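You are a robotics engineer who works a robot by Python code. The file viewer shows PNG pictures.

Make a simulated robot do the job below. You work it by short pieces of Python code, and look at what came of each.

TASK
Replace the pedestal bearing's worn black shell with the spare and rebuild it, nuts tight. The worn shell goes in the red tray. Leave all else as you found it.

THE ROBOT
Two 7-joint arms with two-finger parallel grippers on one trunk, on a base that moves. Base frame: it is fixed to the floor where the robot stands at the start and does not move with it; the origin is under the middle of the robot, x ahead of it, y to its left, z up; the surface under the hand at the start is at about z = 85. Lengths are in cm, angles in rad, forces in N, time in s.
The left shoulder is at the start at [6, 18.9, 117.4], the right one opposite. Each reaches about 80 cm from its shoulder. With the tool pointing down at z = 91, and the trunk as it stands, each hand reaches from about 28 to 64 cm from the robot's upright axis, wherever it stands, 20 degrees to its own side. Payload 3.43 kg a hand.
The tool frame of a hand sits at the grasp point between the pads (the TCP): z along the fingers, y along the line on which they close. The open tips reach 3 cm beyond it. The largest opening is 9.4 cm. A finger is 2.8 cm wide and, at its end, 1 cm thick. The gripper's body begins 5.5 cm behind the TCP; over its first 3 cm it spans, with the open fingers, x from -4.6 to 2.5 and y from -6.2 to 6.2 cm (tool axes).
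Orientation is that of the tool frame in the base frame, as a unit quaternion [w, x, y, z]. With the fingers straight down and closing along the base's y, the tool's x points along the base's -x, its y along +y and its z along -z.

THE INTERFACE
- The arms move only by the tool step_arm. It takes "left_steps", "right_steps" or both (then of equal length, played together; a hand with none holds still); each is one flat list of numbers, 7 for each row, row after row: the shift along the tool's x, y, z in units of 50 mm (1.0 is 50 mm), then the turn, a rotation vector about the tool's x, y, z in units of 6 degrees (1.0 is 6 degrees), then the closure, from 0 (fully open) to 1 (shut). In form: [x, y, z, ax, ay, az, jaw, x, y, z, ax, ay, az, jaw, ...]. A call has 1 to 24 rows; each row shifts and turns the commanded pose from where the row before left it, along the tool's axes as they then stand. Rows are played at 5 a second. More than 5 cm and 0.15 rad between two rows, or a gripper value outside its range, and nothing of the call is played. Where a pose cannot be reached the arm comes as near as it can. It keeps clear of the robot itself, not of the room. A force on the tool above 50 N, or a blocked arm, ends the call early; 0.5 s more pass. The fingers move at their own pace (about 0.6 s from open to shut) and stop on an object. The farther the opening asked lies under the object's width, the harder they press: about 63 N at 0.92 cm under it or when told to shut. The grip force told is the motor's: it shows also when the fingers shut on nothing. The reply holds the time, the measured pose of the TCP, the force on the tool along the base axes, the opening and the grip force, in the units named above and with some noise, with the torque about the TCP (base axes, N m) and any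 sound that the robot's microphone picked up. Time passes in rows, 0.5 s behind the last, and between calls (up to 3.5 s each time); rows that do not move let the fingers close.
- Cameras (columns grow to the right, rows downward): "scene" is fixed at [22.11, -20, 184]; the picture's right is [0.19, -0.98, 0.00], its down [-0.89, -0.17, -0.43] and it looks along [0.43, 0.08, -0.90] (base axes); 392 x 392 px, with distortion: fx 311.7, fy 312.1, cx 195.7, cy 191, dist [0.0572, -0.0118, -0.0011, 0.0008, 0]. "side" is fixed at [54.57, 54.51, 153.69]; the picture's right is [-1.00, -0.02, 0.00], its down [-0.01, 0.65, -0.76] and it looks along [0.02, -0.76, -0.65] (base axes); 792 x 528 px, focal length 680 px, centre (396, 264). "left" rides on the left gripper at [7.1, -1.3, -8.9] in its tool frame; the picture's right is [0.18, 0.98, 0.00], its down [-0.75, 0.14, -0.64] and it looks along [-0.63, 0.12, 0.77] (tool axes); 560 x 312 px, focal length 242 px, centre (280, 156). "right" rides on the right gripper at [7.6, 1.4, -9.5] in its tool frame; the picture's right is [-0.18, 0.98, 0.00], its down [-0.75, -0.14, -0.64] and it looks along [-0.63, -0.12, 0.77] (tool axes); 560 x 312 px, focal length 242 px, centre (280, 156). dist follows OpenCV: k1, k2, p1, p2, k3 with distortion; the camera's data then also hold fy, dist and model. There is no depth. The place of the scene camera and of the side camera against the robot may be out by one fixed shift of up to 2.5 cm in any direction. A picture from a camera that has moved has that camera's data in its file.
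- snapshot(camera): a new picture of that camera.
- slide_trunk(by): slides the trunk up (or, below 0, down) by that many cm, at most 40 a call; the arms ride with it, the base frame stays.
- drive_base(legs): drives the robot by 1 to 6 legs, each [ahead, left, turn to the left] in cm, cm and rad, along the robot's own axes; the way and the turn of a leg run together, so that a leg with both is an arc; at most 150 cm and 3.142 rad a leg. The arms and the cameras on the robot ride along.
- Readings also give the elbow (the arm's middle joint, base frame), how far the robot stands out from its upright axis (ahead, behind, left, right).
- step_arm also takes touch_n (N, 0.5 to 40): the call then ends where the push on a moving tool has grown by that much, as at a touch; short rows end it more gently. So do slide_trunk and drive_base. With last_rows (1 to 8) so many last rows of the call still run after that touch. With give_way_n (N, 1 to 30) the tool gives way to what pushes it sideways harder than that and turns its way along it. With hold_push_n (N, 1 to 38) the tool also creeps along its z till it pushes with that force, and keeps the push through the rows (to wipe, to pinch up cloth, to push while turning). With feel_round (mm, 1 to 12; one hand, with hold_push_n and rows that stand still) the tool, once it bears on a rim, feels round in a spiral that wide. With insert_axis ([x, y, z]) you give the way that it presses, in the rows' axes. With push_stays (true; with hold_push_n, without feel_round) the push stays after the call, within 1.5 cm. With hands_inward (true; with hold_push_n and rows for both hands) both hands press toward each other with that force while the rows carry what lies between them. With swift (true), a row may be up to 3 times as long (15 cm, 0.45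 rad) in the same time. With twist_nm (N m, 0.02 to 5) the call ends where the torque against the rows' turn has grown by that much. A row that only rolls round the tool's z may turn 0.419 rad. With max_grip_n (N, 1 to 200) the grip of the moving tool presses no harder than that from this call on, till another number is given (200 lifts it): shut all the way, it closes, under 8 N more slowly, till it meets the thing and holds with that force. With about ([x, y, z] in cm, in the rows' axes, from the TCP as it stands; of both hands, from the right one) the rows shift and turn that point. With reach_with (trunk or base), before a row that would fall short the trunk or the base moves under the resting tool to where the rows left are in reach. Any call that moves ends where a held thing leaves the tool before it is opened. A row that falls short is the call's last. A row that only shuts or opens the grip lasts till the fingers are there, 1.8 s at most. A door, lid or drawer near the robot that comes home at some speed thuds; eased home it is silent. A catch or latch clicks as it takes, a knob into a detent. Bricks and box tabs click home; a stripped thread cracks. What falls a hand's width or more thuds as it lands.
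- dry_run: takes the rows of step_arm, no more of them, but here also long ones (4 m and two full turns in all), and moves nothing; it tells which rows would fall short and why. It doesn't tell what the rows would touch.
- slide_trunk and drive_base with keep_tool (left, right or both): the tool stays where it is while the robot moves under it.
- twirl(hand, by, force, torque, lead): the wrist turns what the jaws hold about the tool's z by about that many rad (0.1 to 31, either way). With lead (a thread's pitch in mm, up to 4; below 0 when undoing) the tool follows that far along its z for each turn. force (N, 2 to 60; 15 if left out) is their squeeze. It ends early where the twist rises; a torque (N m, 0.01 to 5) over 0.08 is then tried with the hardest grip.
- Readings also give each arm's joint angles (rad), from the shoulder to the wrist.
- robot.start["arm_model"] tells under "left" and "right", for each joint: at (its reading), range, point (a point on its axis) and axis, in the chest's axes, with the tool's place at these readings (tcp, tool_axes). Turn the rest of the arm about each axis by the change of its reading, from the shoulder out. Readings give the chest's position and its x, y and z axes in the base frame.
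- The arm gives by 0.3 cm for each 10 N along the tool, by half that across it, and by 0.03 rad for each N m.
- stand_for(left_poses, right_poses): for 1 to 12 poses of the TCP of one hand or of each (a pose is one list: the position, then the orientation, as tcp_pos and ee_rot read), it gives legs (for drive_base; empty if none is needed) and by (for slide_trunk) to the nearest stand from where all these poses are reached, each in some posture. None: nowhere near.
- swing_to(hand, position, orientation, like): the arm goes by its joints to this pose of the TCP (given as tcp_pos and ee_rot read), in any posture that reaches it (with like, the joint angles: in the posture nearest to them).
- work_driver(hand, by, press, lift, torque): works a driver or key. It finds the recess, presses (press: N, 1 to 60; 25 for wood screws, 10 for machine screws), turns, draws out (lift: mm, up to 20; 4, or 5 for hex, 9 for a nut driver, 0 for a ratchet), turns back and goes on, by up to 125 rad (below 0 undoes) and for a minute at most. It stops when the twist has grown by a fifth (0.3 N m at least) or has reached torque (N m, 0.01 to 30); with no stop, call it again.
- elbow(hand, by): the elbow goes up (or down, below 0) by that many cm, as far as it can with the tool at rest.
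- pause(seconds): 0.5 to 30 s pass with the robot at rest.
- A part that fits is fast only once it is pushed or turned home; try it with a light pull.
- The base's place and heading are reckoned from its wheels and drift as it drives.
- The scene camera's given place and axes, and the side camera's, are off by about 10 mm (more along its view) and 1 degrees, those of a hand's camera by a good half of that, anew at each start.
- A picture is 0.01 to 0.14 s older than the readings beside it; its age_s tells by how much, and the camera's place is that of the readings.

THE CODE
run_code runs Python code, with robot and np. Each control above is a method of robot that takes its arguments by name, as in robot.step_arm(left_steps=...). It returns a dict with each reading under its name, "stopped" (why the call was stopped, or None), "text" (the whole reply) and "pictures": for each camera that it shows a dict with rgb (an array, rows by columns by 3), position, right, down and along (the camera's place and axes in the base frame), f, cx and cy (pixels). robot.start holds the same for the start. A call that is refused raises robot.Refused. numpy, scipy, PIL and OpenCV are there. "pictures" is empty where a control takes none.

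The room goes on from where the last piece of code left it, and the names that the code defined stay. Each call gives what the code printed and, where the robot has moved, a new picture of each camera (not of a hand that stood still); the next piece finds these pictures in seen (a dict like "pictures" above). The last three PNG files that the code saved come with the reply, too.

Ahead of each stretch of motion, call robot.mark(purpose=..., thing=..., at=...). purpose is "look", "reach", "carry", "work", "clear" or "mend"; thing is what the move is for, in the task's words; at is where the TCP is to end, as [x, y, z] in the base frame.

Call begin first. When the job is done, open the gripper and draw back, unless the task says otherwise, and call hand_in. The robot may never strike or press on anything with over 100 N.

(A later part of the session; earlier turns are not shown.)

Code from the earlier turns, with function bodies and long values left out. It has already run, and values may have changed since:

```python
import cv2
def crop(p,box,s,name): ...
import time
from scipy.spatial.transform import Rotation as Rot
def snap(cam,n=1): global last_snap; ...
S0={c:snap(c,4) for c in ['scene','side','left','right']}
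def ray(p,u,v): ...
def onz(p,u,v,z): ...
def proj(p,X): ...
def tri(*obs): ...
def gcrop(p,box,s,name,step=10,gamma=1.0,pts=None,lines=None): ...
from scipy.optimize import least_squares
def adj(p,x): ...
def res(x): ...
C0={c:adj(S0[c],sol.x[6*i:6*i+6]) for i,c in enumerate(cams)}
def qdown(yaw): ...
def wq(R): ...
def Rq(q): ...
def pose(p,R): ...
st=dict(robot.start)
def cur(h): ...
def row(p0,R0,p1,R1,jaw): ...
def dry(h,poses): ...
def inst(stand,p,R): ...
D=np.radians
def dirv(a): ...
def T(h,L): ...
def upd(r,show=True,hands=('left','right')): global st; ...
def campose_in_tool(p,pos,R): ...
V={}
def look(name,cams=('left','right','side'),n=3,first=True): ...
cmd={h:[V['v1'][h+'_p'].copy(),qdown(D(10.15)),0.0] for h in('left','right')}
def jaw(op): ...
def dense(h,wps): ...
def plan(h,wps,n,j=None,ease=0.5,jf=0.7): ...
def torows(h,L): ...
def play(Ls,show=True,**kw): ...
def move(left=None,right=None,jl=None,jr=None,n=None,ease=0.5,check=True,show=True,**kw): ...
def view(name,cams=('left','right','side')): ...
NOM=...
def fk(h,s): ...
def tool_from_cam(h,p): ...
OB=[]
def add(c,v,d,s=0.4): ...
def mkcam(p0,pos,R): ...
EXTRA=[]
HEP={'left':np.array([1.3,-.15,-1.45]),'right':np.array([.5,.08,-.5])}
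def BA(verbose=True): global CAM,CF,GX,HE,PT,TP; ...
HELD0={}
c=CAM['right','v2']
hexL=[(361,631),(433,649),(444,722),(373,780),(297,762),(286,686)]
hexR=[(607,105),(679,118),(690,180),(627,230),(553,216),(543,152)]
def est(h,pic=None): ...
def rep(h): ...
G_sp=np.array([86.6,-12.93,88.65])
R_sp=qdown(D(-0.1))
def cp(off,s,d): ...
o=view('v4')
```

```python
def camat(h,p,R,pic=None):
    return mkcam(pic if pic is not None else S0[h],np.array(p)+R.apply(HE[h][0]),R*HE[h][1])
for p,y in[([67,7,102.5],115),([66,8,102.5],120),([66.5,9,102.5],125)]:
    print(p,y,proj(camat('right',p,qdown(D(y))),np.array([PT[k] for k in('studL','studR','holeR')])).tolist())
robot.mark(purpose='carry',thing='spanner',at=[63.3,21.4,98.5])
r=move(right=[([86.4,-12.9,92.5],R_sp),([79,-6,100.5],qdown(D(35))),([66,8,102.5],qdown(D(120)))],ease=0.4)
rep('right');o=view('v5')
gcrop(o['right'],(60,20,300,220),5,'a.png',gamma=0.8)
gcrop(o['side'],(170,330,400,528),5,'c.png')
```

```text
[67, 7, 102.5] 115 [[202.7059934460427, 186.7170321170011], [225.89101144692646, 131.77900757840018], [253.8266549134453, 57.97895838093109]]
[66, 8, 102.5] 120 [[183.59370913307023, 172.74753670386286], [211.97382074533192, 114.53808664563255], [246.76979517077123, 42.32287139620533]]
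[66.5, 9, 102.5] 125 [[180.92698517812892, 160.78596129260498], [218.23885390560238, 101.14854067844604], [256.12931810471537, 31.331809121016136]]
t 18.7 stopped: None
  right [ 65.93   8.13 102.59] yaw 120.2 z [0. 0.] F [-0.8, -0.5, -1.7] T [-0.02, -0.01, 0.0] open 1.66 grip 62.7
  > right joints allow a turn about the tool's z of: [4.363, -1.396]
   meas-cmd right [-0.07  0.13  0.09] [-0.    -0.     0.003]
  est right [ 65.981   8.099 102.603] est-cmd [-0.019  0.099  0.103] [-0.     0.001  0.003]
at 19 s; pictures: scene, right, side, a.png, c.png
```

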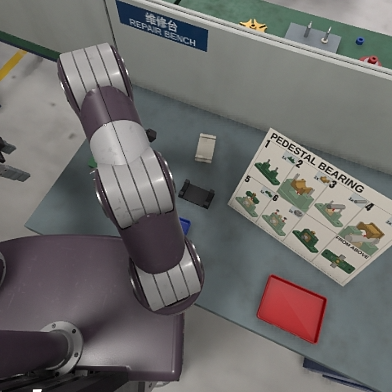

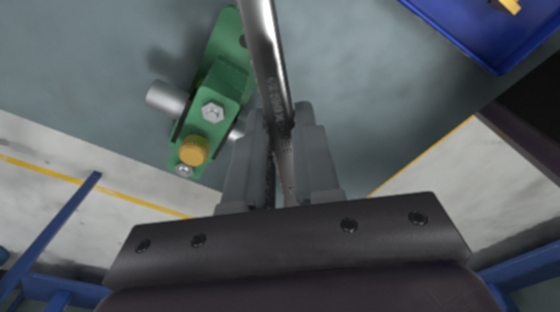

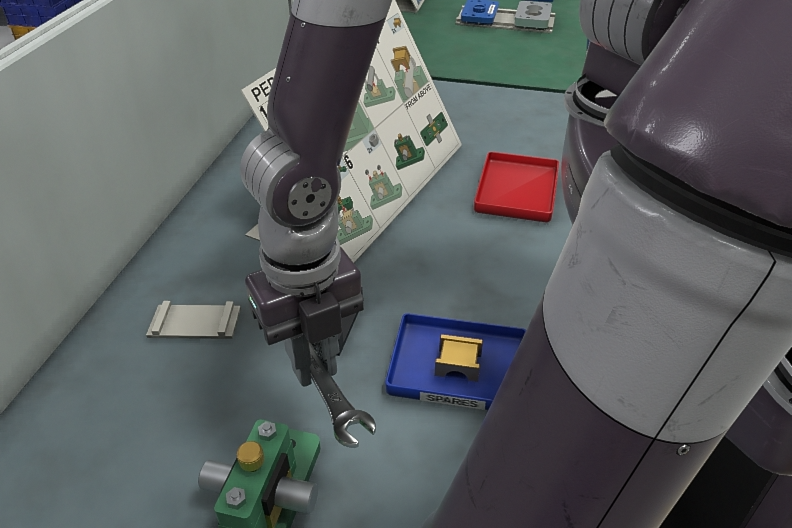

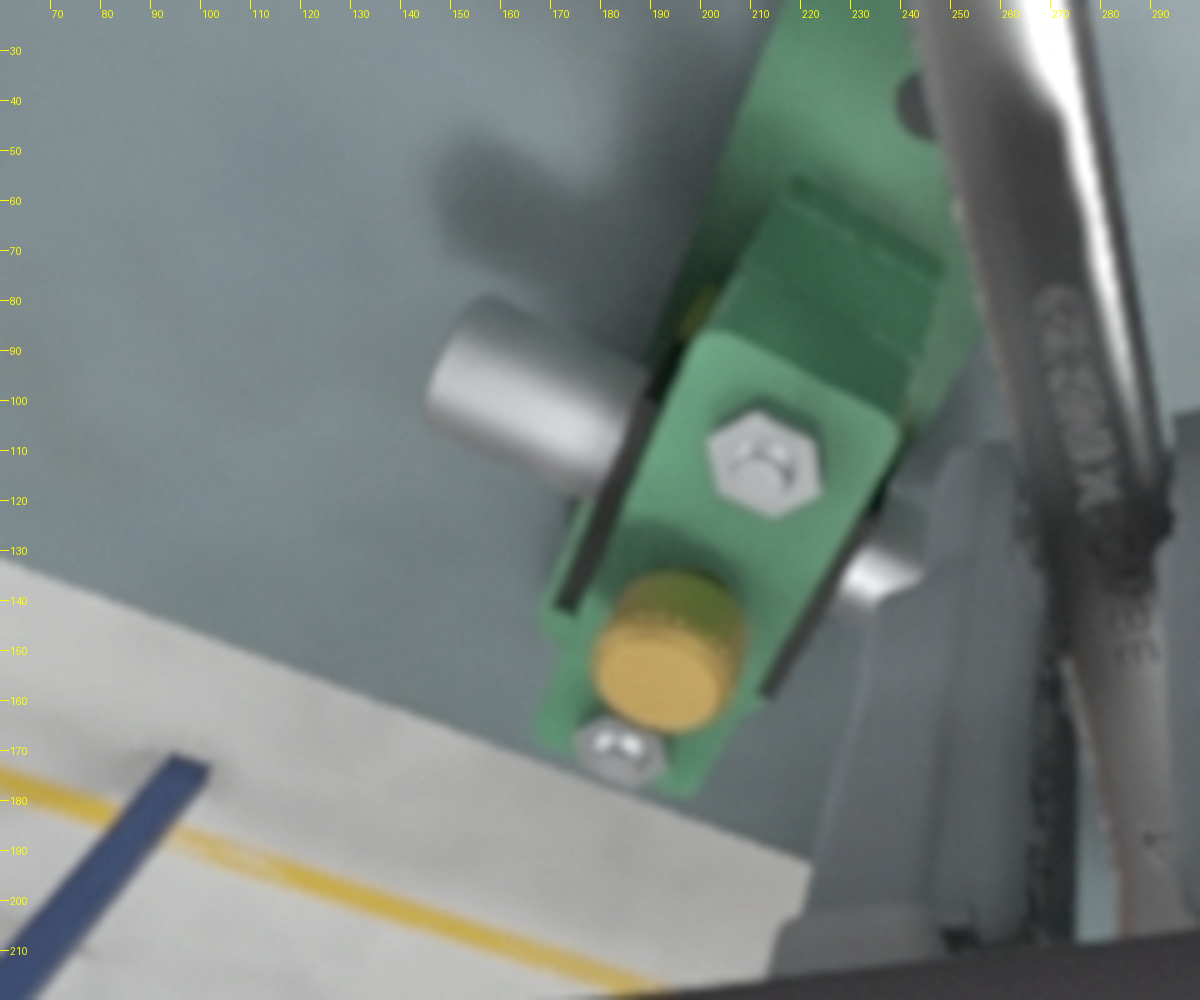

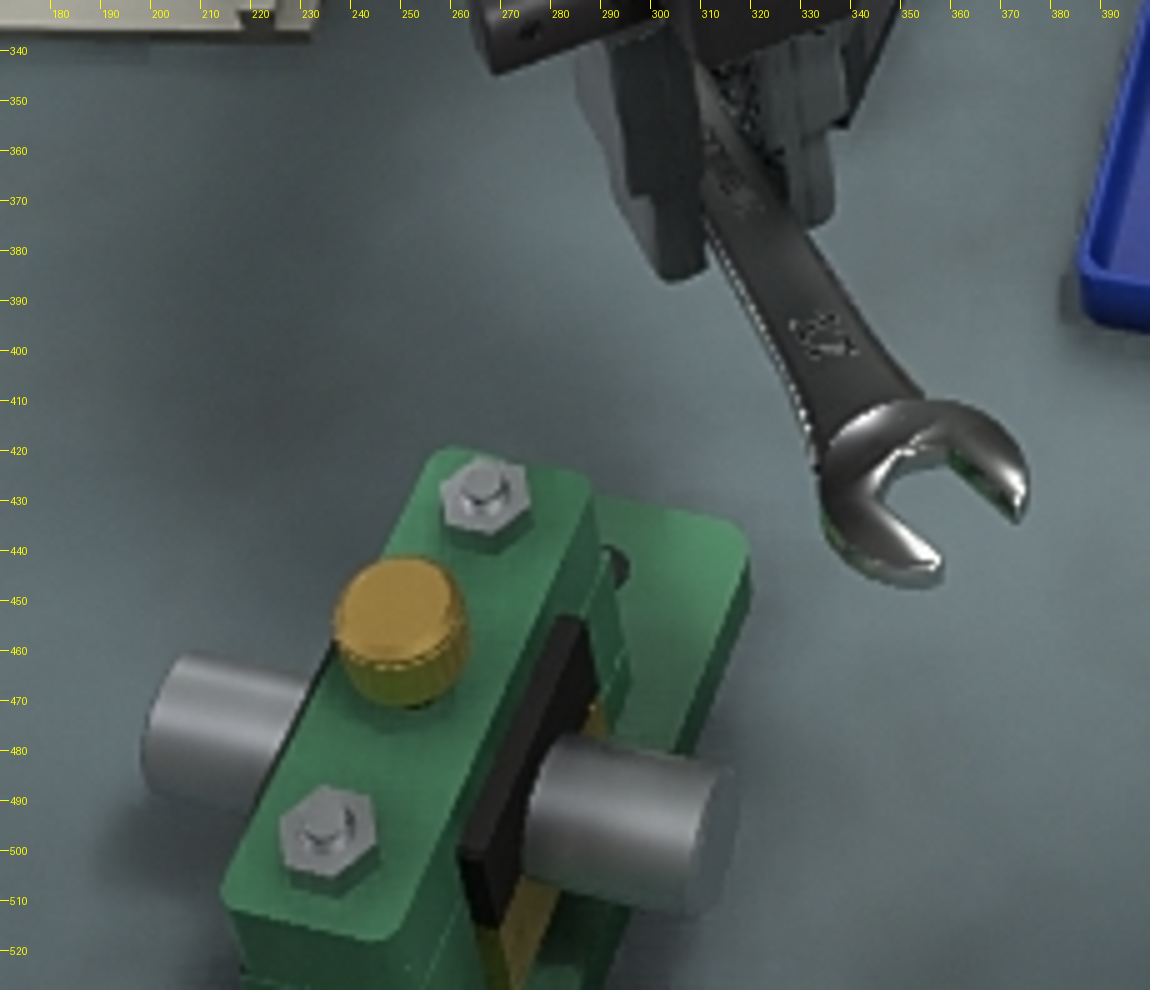

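```python
add('right','v5',{'nutR':(213.1,112.9),'studR':(212.4,115.4),'studL':(183.6,172.4),'cup':(191.6,157.2),'holeR':(246.4,40.8),'fl_p':(214.4,160.6)})
add('side','v0',{'nutR':(267.06,428.85),'nutL':(235.7,496.1)})
add('left','v1',{'nutR':(97.4,42.9),'nutL':(147.8,69.1)})
def geo(P,T):
    return np.r_[(P['nutL']-P['studL'])[:2],(P['nutR']-P['studR'])[:2],(P['nutL']-P['nutR'])[2],(P['studL']-P['studR'])[2],(P['holeL']-P['holeR'])[2],(P['fl_p']-P['fl_m'])[2],
       (P['cup']-(P['studL']+P['studR'])/2)[:2],(P['cup']-(P['holeL']+P['holeR'])/2)[:2]]/0.02
EXTRA[:]=[geo]
s=BA(['ring','studL','studR','nutL','nutR','cup','holeL','holeR','fl_p','fl_m'])
RING=R_sp.inv().apply(PT['ring']-np.array([86.6,-12.92,88.68]));print(RING)
def sp_pose(c,phi,z):
    R=qdown(D(phi));p=np.array([c[0],c[1],0.])-R.apply([RING[0],RING[1],0]);p[2]=z;return p,R
cmd['right'][0]=cmd['right'][0]+[0,.05,.06]
p,R=sp_pose(PT['nutL'],168,98.0)
robot.mark(purpose='carry',thing='spanner',at=p.tolist())
r=move(right=[([64,19,101],qdown(D(150))),(p+[0,.3,1.5],qdown(D(165))),(p,R)],ease=0.6)
rep('right');o=view('v6')
def circ(c,r,n=36):
    a=np.linspace(0,2*np.pi,n+1);return np.array(c)+r*np.stack([np.cos(a),np.sin(a),0*a],1)
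rc=p+R.apply(RING)
gcrop(o['side'],(200,450,290,525),12,'c.png',lines=[proj(CF['side'],circ(rc,1.38))])
gcrop(o['left'],(190,135,280,200),12,'b.png',gamma=0.8,lines=[proj(CAM['left','v2'],circ(rc,1.38))])
```

```text
cost 125.3757728504259
[[ 0.913 -0.594 -2.57  -0.008 -0.004  0.004]
 [ 1.718 -0.088 -0.049 -0.    -0.005  0.003]
 [ 0.029 -0.033  0.01  -0.001 -0.002  0.002]
 [ 0.043 -0.068  0.005  0.002 -0.     0.002]] [-0.097  0.146 -0.    -0.033 -0.035  0.009  0.338 -0.967]
cup [71.895 16.022 96.487]
fl_m [68.887 13.981 92.894]
fl_p [70.15  19.238 92.885]
holeL [73.639 23.867 86.269]
holeR [70.135  8.141 86.264]
nutL [72.729 19.871 94.633]
nutR [71.058 12.181 94.635]
ring [ 77.324 -12.821  86.736]
studL [72.729 19.869 94.943]
studR [71.057 12.182 94.946]
('left', 'v0') [ 39.718  28.274 113.374] [-0.026  0.031  0.041]
('left', 'v1') [ 58.507  38.535 125.404] [0.1   0.057 0.063]
('left', 'v2') [ 57.89   36.806 106.187] [-0.025  0.119 -0.091]
('right', 'v0') [ 33.844  -8.415 111.08 ] [-0.003  0.036 -0.016]
('right', 'v1') [ 59.24    1.383 123.203] [0.022 0.104 0.087]
('right', 'v2') [ 79.1   -11.888  99.914] [ 0.058  0.069 -0.017]
('right', 'v3') [ 86.612 -12.86   88.645] [0.095 0.074 0.018]
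('right', 'v5') [ 66.256   8.27  102.673] [0.275 0.171 0.07 ]
big ('s_mm', 'left', 'v0', 16.6, 38.8, 0.4) [-0.631 -2.308]
big ('s_mm', 'right', 'v0', 301.1, 120.6, 0.4) [0.202 2.254]
big ('v_mm', 'side', 'v0', 363.4, 301.6, 0.4) [-2.669 -0.595]
big ('holeR', 'side', 'v0', 291.3, 443.5, 0.4) [-3.707 -0.213]
big ('studR', 'right', 'v1', 342.6, 103, 0.4) [2.34  0.846]
big ('b2_pp', 'right', 'v1', 240.2, 161, 0.4) [-2.229 -1.164]
big ('fl_p', 'left', 'v1', 149.1, 48.7, 0.4) [-0.272  3.657]
big ('flb_p', 'left', 'v1', 155.3, 45.7, 0.4) [2.353 1.158]
big (('tip', 'right', 1, 1), 'right', 'v3', 311.5, 100.25, 1.0) [-2.248 -0.014]
big (('scr', 'right', -1, 1), 'side', 'v3', 168.85714285714286, 294.14285714285717, 0.5) [ 3.056 -0.659]
big (('scr', 'right', 1, 1), 'side', 'v3', 180.85714285714286, 294.2857142857143, 0.5) [ 2.374 -0.526]
[9.276 0.083 1.944]
t 21.2 stopped: None
  right [63.62 21.9  98.07] yaw 168.2 z [ 0.002 -0.004] F [-0.3, -0.3, -1.8] T [-0.01, 0.0, -0.01] open 1.66 grip 63.0
  > right joints allow a turn about the tool's z of: [5.061, -0.873]
   meas-cmd right [-0.053  0.019  0.07 ] [-0.004 -0.002  0.003]
  est right [63.607 21.89  98.047] est-cmd [-0.066  0.009  0.047] [-0.004 -0.001  0.002]
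at 21 s; pictures: scene, right, side, c.png, b.png
```

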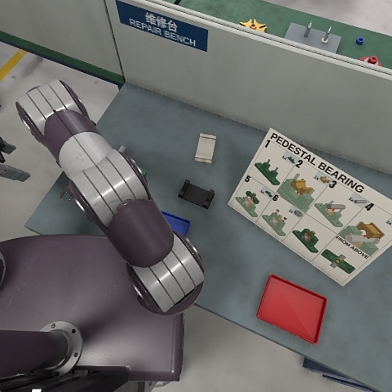

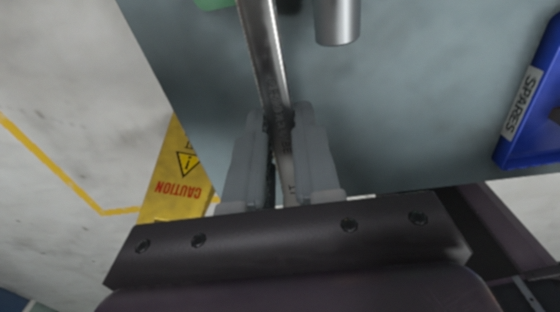

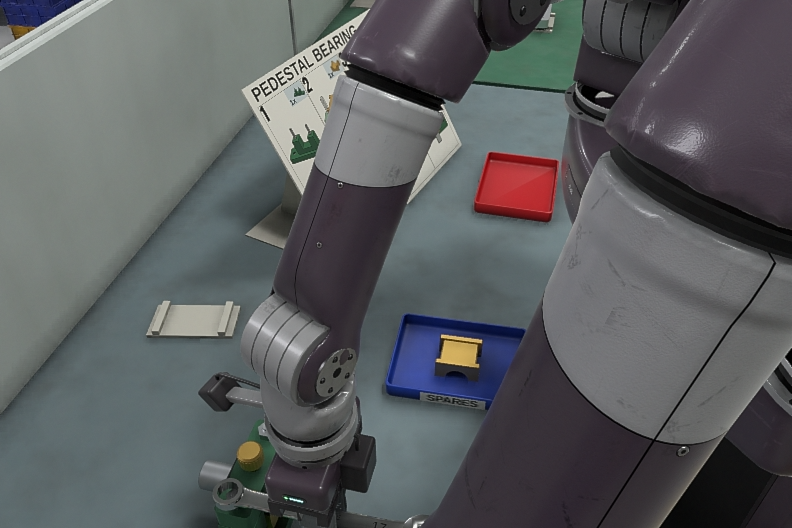

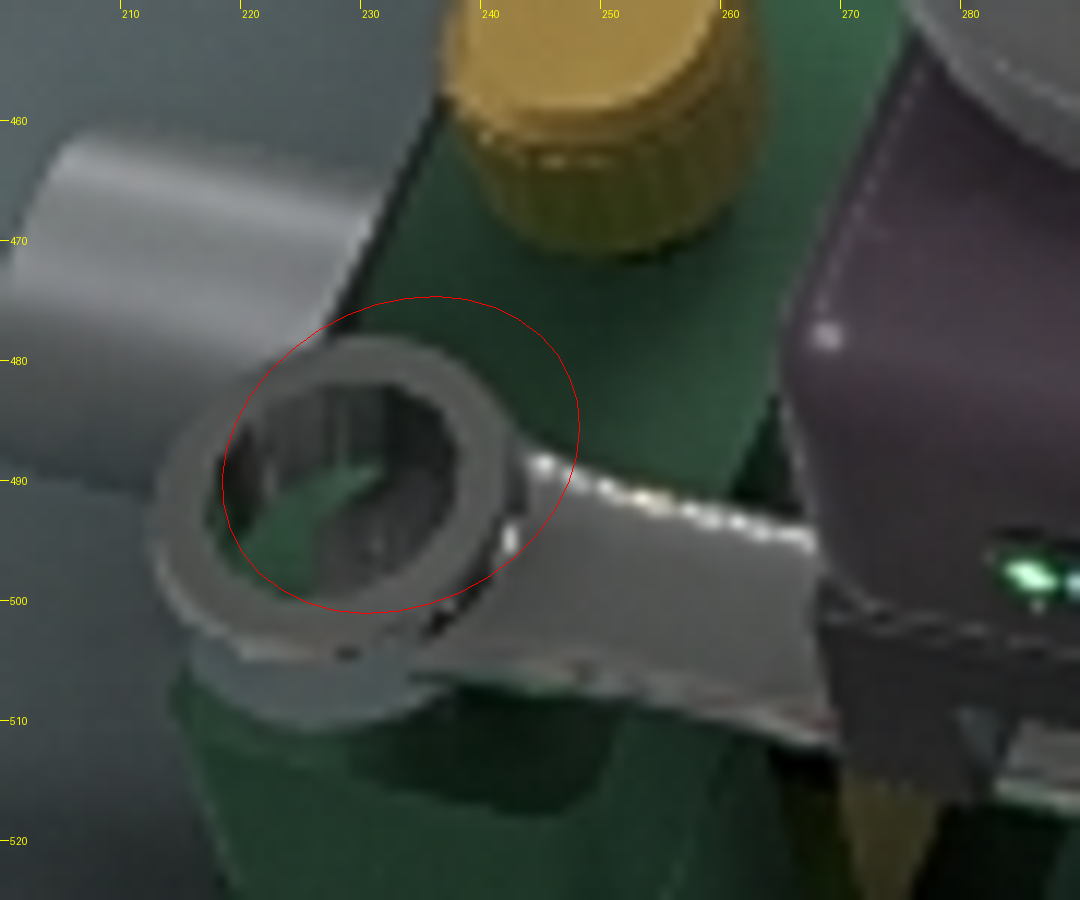

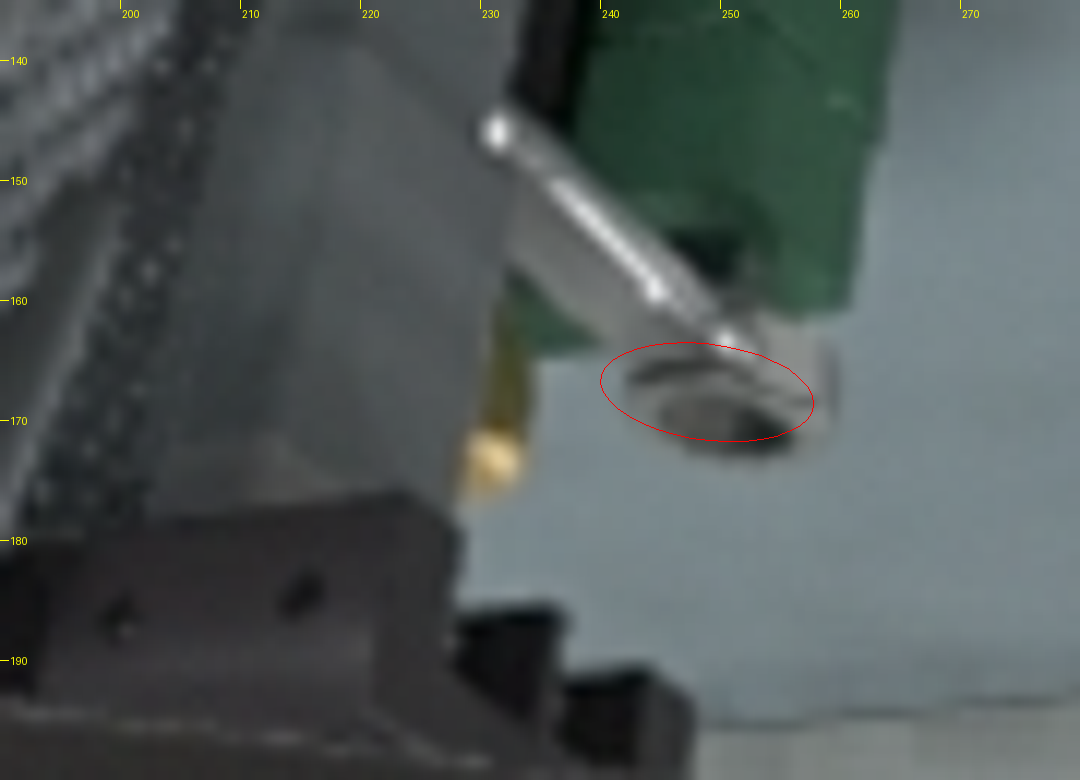

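```python
_ls=least_squares
def least_squares(f,x0,**kw):
    if kw.get('loss')=='soft_l1':
        x0=_ls(f,x0,method='lm',x_scale='jac',ftol=1e-4).x
        kw=dict(kw,ftol=1e-4)
    return _ls(f,x0,**kw)
def shift(a,b,box):
    # displacement of the patch 'box' from picture a to picture b
    g=lambda p:cv2.GaussianBlur(cv2.cvtColor(np.asarray(p['rgb']),cv2.COLOR_RGB2GRAY).astype(np.float32),(0,0),0.8)
    A=g(a)[box[1]:box[3],box[0]:box[2]];W=np.array([[1,0,box[0]],[0,1,box[1]]],np.float32)
    try:cc,W=cv2.findTransformECC(A,g(b),W,cv2.MOTION_TRANSLATION,(3,80,1e-6),None,1)
    except cv2.error:return np.array([np.nan,np.nan,0])
    return np.array([W[0,2]-box[0],W[1,2]-box[1],cc])
BOX={'wall':(0,0,120,60),'red':(470,145,555,225),'tray':(385,310,480,400),'rest':(143,330,170,342),'cup':(238,440,262,462)}
for v in['v2','v3','v4','v5','v6']:print(v,{k:shift(S0['side'],V[v]['side'],b) for k,b in BOX.items()})
print(shift(V['v2']['left'],V['v6']['left'],(262,88,298,128)))
```

```text
v2 {'wall': array([-0.014,  0.003,  1.   ]), 'red': array([-0.18 , -0.017,  0.995]), 'tray': array([-0.137,  0.007,  0.989]), 'rest': array([-0.048,  0.044,  0.998]), 'cup': array([-0.284,  0.467,  0.984])}
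v3 {'wall': array([-0.01 , -0.005,  1.   ]), 'red': array([-0.178, -0.016,  0.995]), 'tray': array([-0.137,  0.018,  0.991]), 'rest': array([1.148, 0.932, 0.676]), 'cup': array([0.114, 0.323, 0.983])}
v4 {'wall': array([-0.009, -0.002,  1.   ]), 'red': array([-0.177, -0.014,  0.995]), 'tray': array([-0.157,  0.012,  0.991]), 'rest': array([0.631, 0.4  , 0.766]), 'cup': array([0.125, 0.342, 0.983])}
v5 {'wall': array([-0.02 ,  0.009,  1.   ]), 'red': array([-0.184, -0.019,  0.995]), 'tray': array([-0.148,  0.024,  0.991]), 'rest': array([-0.493, -0.455,  0.969]), 'cup': array([-0.061,  1.054,  0.922])}
v6 {'wall': array([-0.018,  0.011,  1.   ]), 'red': array([-0.173, -0.012,  0.995]), 'tray': array([-0.148,  0.018,  0.978]), 'rest': array([-0.499, -0.456,  0.972]), 'cup': array([-0.543, -0.247,  0.943])}
[-1.059  0.221  0.907]
at 21 s; pictures: none, as the robot has not moved
```

```python
def blob(p,u,v,r=7,dark=True):
    g=np.asarray(p['rgb'])[:,:,1].astype(float)
    for it in range(3):
        x0,y0=int(u-r),int(v-r);a=g[y0:y0+2*r+1,x0:x0+2*r+1]
        bg=np.median(np.r_[a[0],a[-1],a[:,0],a[:,-1]]);w=np.clip((bg-a)/(bg-a.min())-.25,0,.5)
        Y,X=np.mgrid[:a.shape[0],:a.shape[1]];u=x0+.5+(w*X).sum()/w.sum();v=y0+.5+(w*Y).sum()/w.sum()
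    return float(u),float(v)
print(blob(V['v2']['left'],276.8,114.5,6),blob(V['v6']['left'],276.8,114.5,6))
HELD0['ringT']=np.array([9.42,0,1.7])
add('side','v4',{('ringT','right'):(259.6,311.9)},0.3)
add('side','v6',{('ringT','right'):(227.5,490.8)},0.3)
add('left','v6',{('ringT','right'):(250.4,170),'holeL':blob(V['v6']['left'],276.8,114.5,6)},0.5)
OB[:]=[o for o in OB if not(o[0]=='holeR' and o[1]=='side') and not(o[0]=='fl_p' and o[2]=='v1')]
t0=time.time();s=BA(['ring','studL','studR','nutL','nutR','cup','holeL','holeR','fl_p','fl_m','ringT']);print(time.time()-t0)
p6,R6=TP['right','v6'];rc=p6+R6.apply(PT['ringT']);print('ring now',rc,'minus nut',rc-PT['nutL'])
```

```text
(276.557279514699, 114.65562295846944) (273.3135231316726, 116.30521945432977)
cost 66.73885256299234
[[ 2.095  0.48  -3.156 -0.02   0.002  0.009]
 [ 1.374 -0.929 -1.012 -0.004 -0.006  0.009]
 [ 0.036  0.032 -0.015  0.004 -0.     0.007]
 [ 0.099 -0.094  0.019  0.003 -0.001 -0.001]] [ 0.316  0.001  0.001 -0.029 -0.007  0.     0.243 -0.832]
cup [71.621 15.659 96.573]
fl_m [68.664 13.588 92.979]
fl_p [69.914 18.828 92.976]
holeL [73.292 23.467 86.584]
holeR [69.929  7.821 86.581]
nutL [72.428 19.477 94.746]
nutR [70.809 11.844 94.748]
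ring [ 77.15  -12.891  87.008]
studL [72.43  19.475 95.06 ]
studR [70.808 11.845 95.067]
ringT [ 9.396 -0.011  1.68 ]
('left', 'v0') [ 40.101  28.164 113.34 ] [-0.013  0.005  0.008]
('left', 'v1') [ 58.438  38.462 125.365] [ 0.031 -0.016  0.024]
('left', 'v2') [ 57.84   36.632 106.288] [-0.076 -0.056  0.009]
('left', 'v6') [ 57.927  36.908 106.135] [ 0.014  0.073 -0.024]
('right', 'v0') [ 34.289  -8.548 111.046] [ 0.017 -0.005 -0.049]
('right', 'v1') [ 59.231   1.301 123.131] [0.013 0.023 0.015]
('right', 'v2') [ 79.    -11.957  99.904] [-0.042  0.001 -0.027]
('right', 'v3') [ 86.513 -12.925  88.702] [-0.005  0.009  0.075]
('right', 'v4') [ 86.618 -12.959  88.676] [ 0.019 -0.007  0.014]
('right', 'v5') [ 65.995   8.086 102.575] [ 0.014 -0.013 -0.028]
('right', 'v6') [63.619 21.882 98.038] [ 0.012 -0.007 -0.009]
big ('s_mm', 'right', 'v0', 301.1, 120.6, 0.4) [-0.119  2.545]
big ('b2_pp', 'right', 'v1', 240.2, 161, 0.4) [-2.391 -2.114]
big ('holeL', 'left', 'v6', 273.3135231316726, 116.30521945432977, 0.5) [ 3.479 -1.824]
3.59907865524292
ring now [72.818 19.953 96.378] minus nut [0.39  0.476 1.632]
at 21 s; pictures: none, as the robot has not moved
```

```python
OB[:]=[o for o in OB if not(o[0]=='holeL' and o[2]=='v6')]
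s=BA(['nutL','nutR','ringT'])
p6,R6=TP['right','v6'];RING=PT['ringT'].copy();rc=p6+R6.apply(RING);d=rc-PT['nutL'];print(d)
# make the tracked pose agree with the fit
cmd['right'][0]=rc-cmd['right'][1].apply(RING)
p,R=sp_pose(PT['nutL'],168,cmd['right'][0][2]-0.45)
robot.mark(purpose='carry',thing='spanner',at=p.tolist())
r=move(right=[(p,R)],n=3)
q,Q=rep('right');o=view('v7')
rc=p+R.apply(RING)
gcrop(o['side'],(200,460,280,525),14,'c.png',lines=[proj(CF['side'],circ(rc,1.38)),proj(CF['side'],circ(rc,.95))])
gcrop(o['side'],(210,470,260,520),20,'a.png',gamma=.7)
gcrop(o['left'],(215,95,300,185),10,'b.png',gamma=0.8,lines=[proj(CAM['left','v6'],circ(rc,1.38))])
```

```text
cost 59.16164977121231
[[ 2.079  0.495 -3.114 -0.02   0.003  0.008]
 [ 1.384 -0.881 -0.975 -0.004 -0.006  0.009]
 [ 0.032  0.039  0.009  0.004 -0.001  0.008]
 [ 0.102 -0.092  0.015  0.003 -0.001 -0.001]] [ 0.276  0.01   0.002 -0.028 -0.004  0.001  0.242 -0.829]
nutL [72.444 19.49  94.72 ]
nutR [70.82  11.852 94.721]
ringT [ 9.398 -0.02   1.68 ]
('left', 'v0') [ 40.05   28.186 113.339] [-0.017  0.009  0.007]
('left', 'v1') [ 58.43   38.472 125.364] [ 0.023 -0.006  0.023]
('left', 'v2') [ 57.836  36.66  106.272] [-0.079 -0.027 -0.006]
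('left', 'v6') [ 57.932  36.855 106.157] [ 0.019  0.02  -0.001]
('right', 'v0') [ 34.255  -8.535 111.044] [ 0.021 -0.009 -0.051]
('right', 'v1') [ 59.23    1.304 123.129] [0.012 0.026 0.013]
('right', 'v2') [ 78.999 -11.957  99.905] [-0.043 -0.    -0.025]
('right', 'v3') [ 86.515 -12.928  88.699] [-0.003  0.006  0.072]
('right', 'v4') [ 86.617 -12.953  88.668] [ 0.019 -0.001  0.007]
('right', 'v5') [ 65.999   8.079 102.576] [ 0.018 -0.02  -0.027]
('right', 'v6') [63.621 21.891 98.045] [ 0.014  0.002 -0.002]
big ('s_mm', 'right', 'v0', 301.1, 120.6, 0.4) [-0.119  2.565]
big ('b2_pp', 'right', 'v1', 240.2, 161, 0.4) [-2.352 -2.018]
[0.38  0.482 1.665]
t 22.2 stopped: None
  right [63.22 21.37 97.54] yaw 168.2 z [ 0.002 -0.004] F [0.0, -0.9, -0.3] T [-0.01, 0.0, 0.01] open 1.66 grip 63.1
  > right joints allow a turn about the tool's z of: [5.061, -0.873]
   meas-cmd right [-0.027 -0.053 -0.074] [-0.004 -0.002  0.003]
  est right [63.228 21.385 97.531] est-cmd [-0.019 -0.039 -0.083] [-0.004 -0.001  0.003]
at 22 s; pictures: scene, right, side, c.png, a.png, b.png
```

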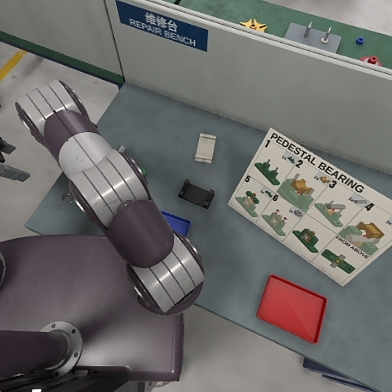

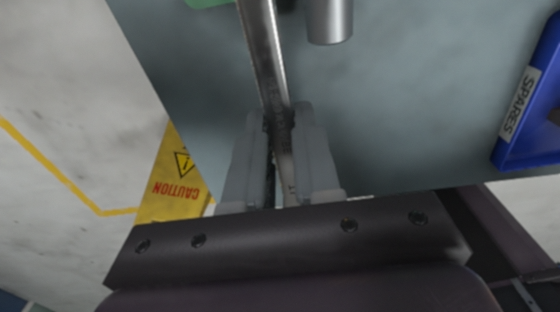

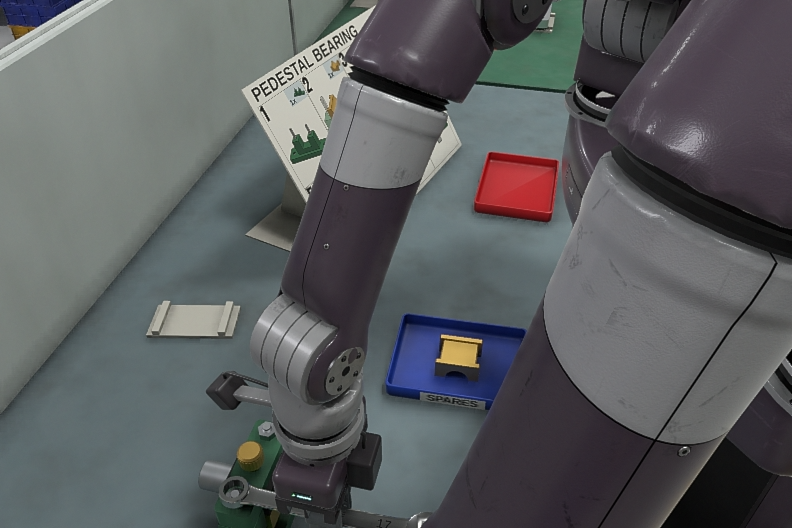

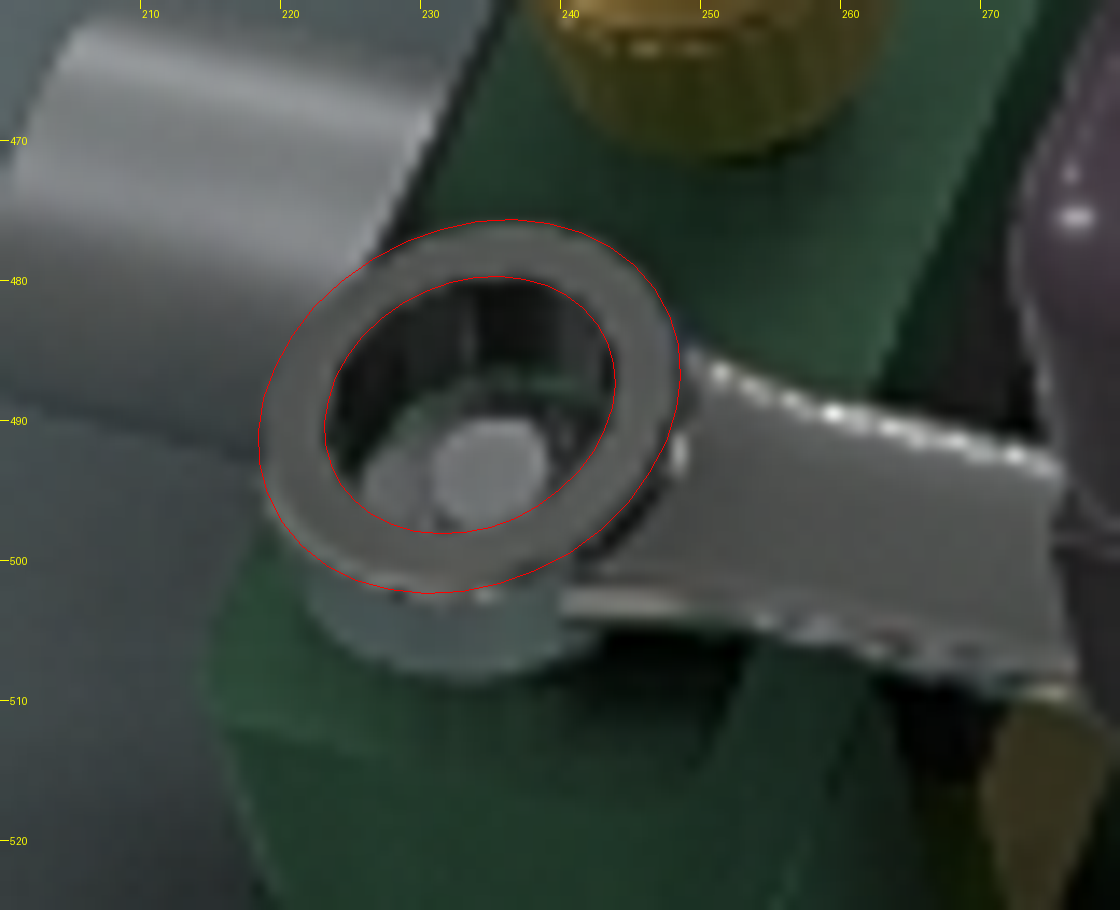

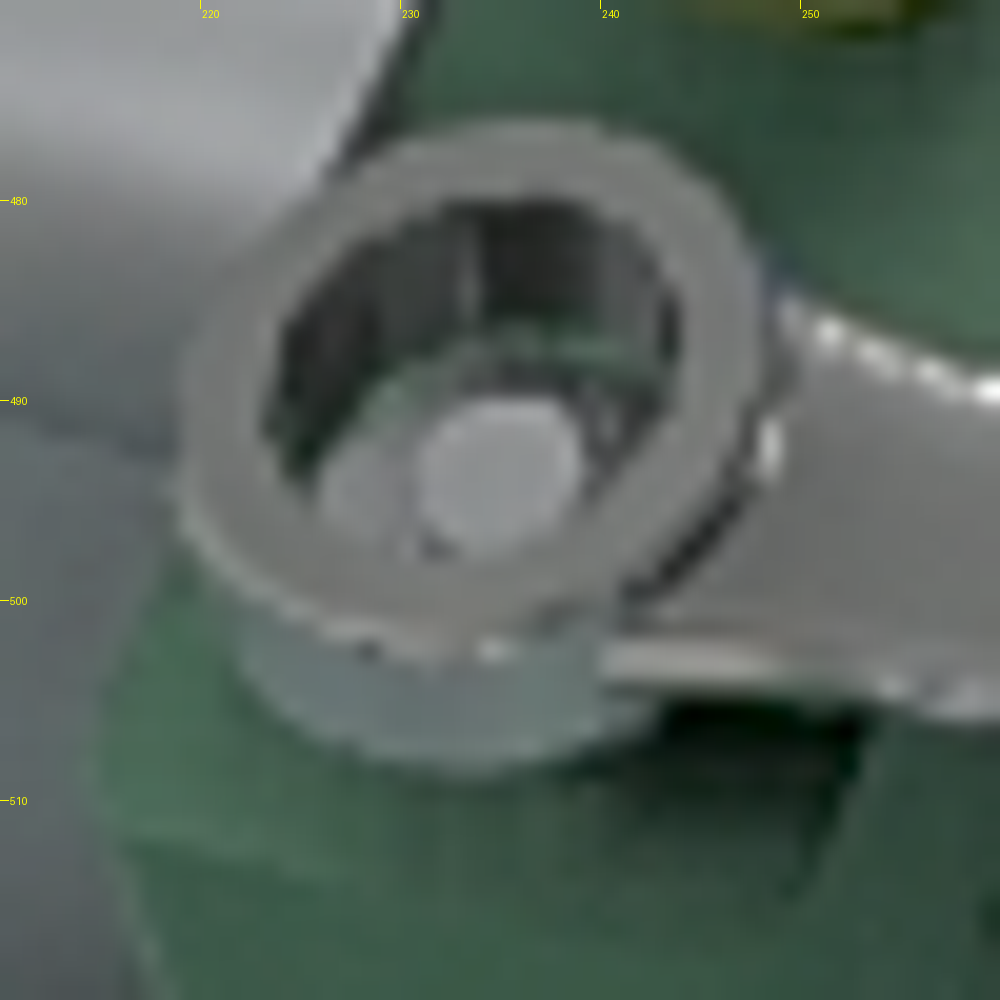

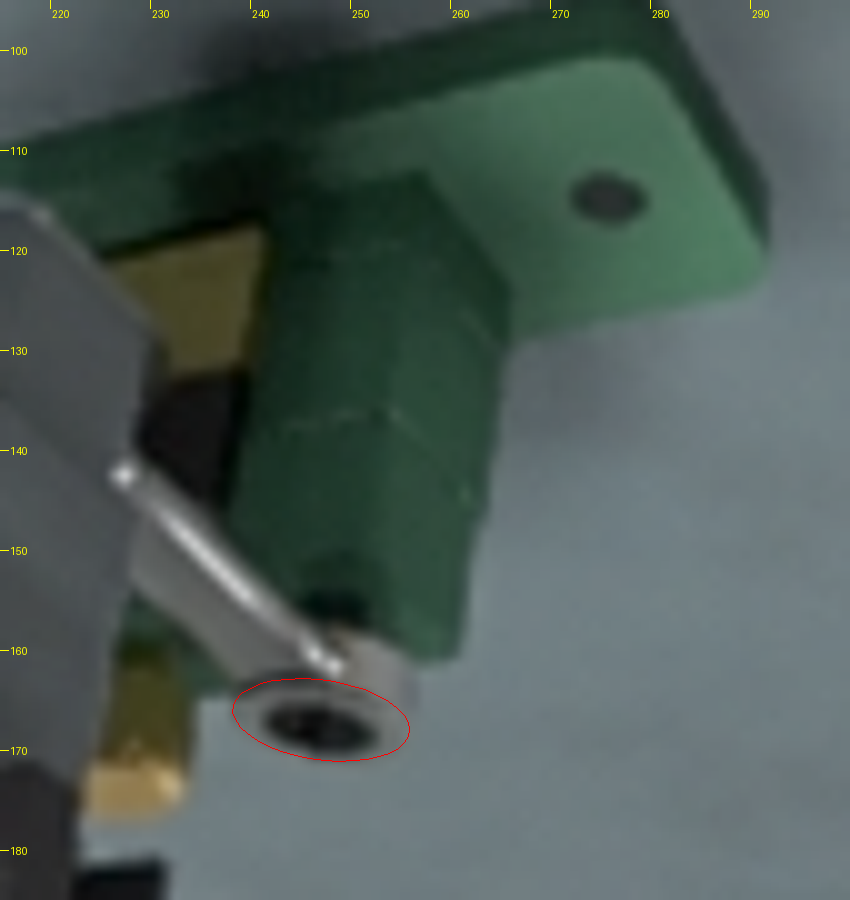

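```python
def ringpics(name,c=None):
    o=view(name);q,Q=est('right',o['right']);rc=q+Q.apply(RING);print('ring est',rc)
    u,v=proj(CF['side'],rc)[0].astype(int)
    if c is not None: rc=np.array([c[0],c[1],rc[2]])
    gcrop(o['side'],(u-35,v-30,u+45,v+35),13,'c.png',gamma=.8,lines=[proj(CF['side'],circ(rc,1.38))])
    gcrop(o['left'],(180,85,310,190),8,'b.png',gamma=0.8)
    return o
p,R=sp_pose(PT['nutL'],168,96.8)
robot.mark(purpose='work',thing='spanner onto the left nut',at=p.tolist())
r=move(right=[(p,R)],n=8,ease=0,touch_n=2.5)
rep('right');o=ringpics('v8',PT['nutL'])
```

```text
t 24.1 stopped: None
  right [63.07 21.53 96.78] yaw 168.2 z [ 0.002 -0.004] F [-0.5, -0.2, -1.1] T [-0.04, -0.04, -0.05] open 1.66 grip 62.8
  > right joints allow a turn about the tool's z of: [5.061, -0.873]
   meas-cmd right [-0.177  0.107 -0.02 ] [-0.004 -0.002  0.003]
  est right [63.159 21.448 96.746] est-cmd [-0.088  0.025 -0.054] [-0.005 -0.002  0.002]
ring est [72.363 19.527 95.091]
at 24 s; pictures: scene, right, side, c.png, b.png
```

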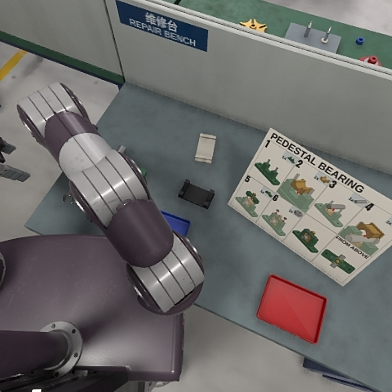

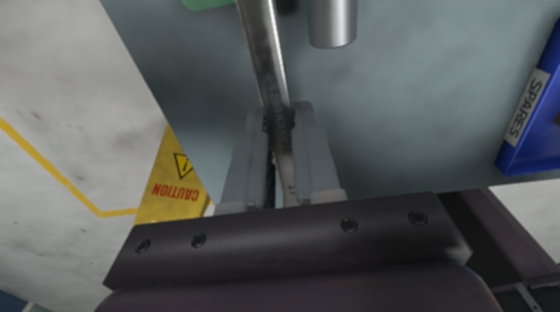

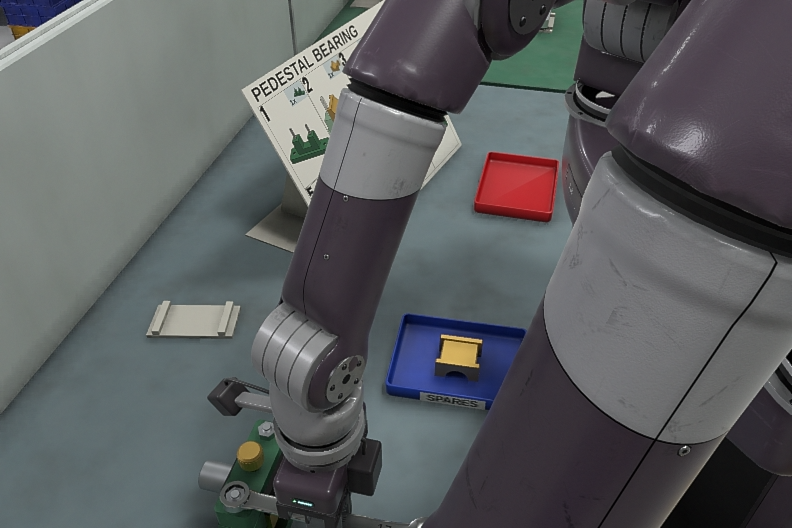

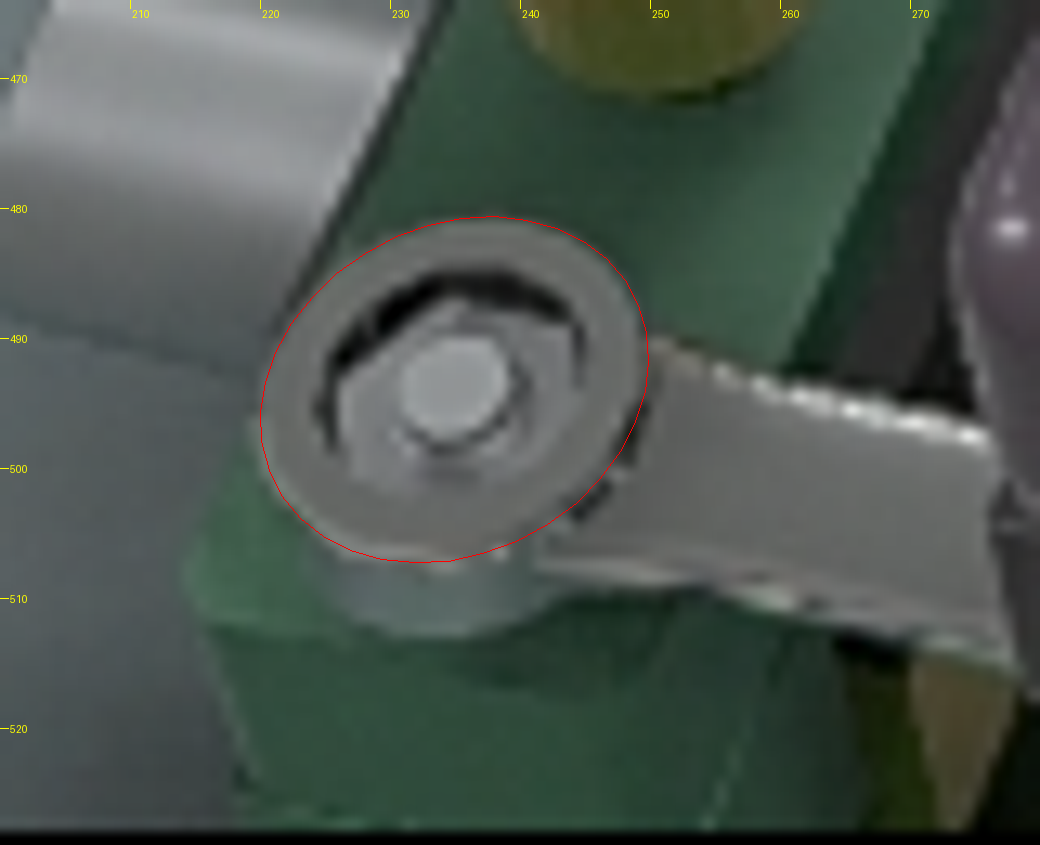

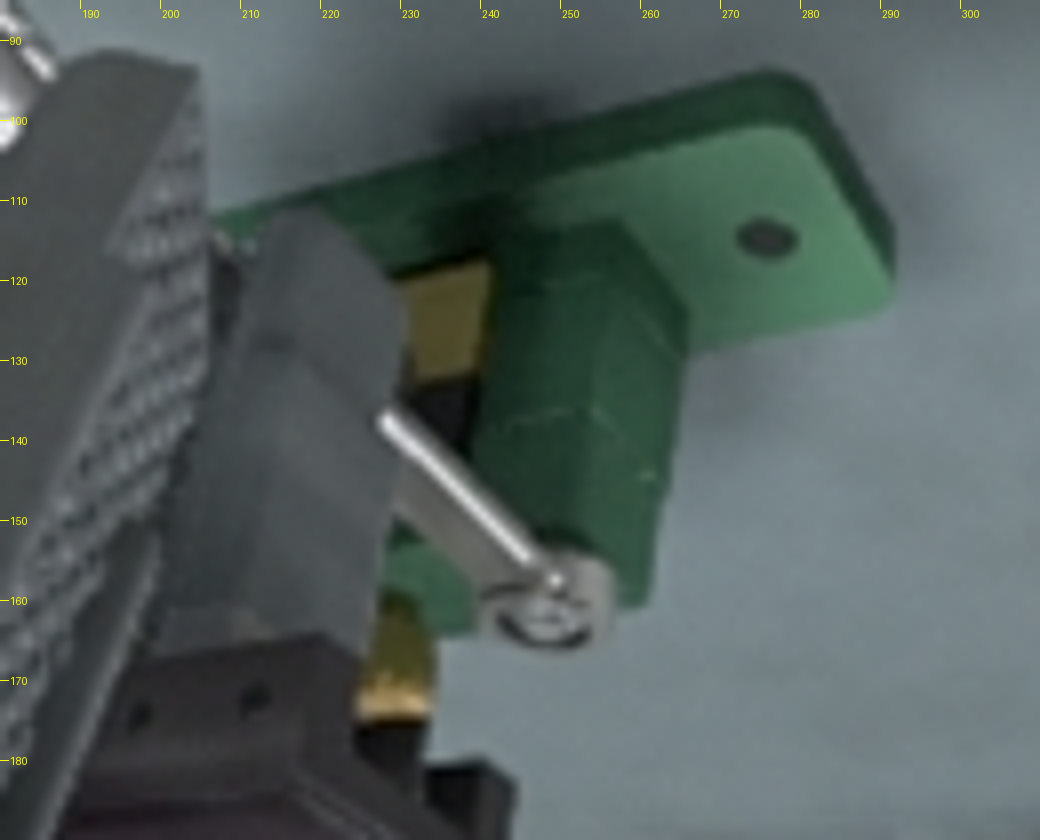

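```python
def nut_torque(c):
    p,R=cur('right');F=np.array(st['right_force']);Tq=np.array(st['right_wrist_torque'])
    return float((Tq+np.cross((p-np.array(c))/100,F))[2])
def phi_now(h='right'):
    x=cur(h)[1].apply([-1,0,0]);return float(np.degrees(np.arctan2(x[1],x[0]))%360)
def sp_turn(c,a0,a1,z,step=1.0,**kw):
    n=int(np.ceil(abs(a1-a0)/step))
    r=play({'right':[(*sp_pose(c,a,z),1.0) for a in np.linspace(a0,a1,n+1)[1:]]},**kw)
    print('   phi %.1f torque on nut axis %.2f'%(phi_now(),nut_torque(c)));return r
ZS=96.72
robot.mark(purpose='work',thing='left nut, undone with the spanner',at=sp_pose(PT['nutL'],180,ZS)[0].tolist())
r=sp_turn(PT['nutL'],168,180,ZS,0.75,touch_n=12)
o=ringpics('v9',PT['nutL'])
```

```text
t 27.6 stopped: None
  right [62.95 19.46 96.68] yaw 179.9 z [-0.    -0.002] F [-2.3, 0.5, -2.2] T [0.0, -0.01, 0.03] open 1.66 grip 62.9
  > right joints allow a turn about the tool's z of: [5.236, -0.698]
   meas-cmd right [-0.096 -0.009 -0.04 ] [-0.002  0.    -0.002]
   phi 179.9 torque on nut axis -0.02
ring est [72.416 19.514 94.987]
at 28 s; pictures: scene, right, side, c.png, b.png
```

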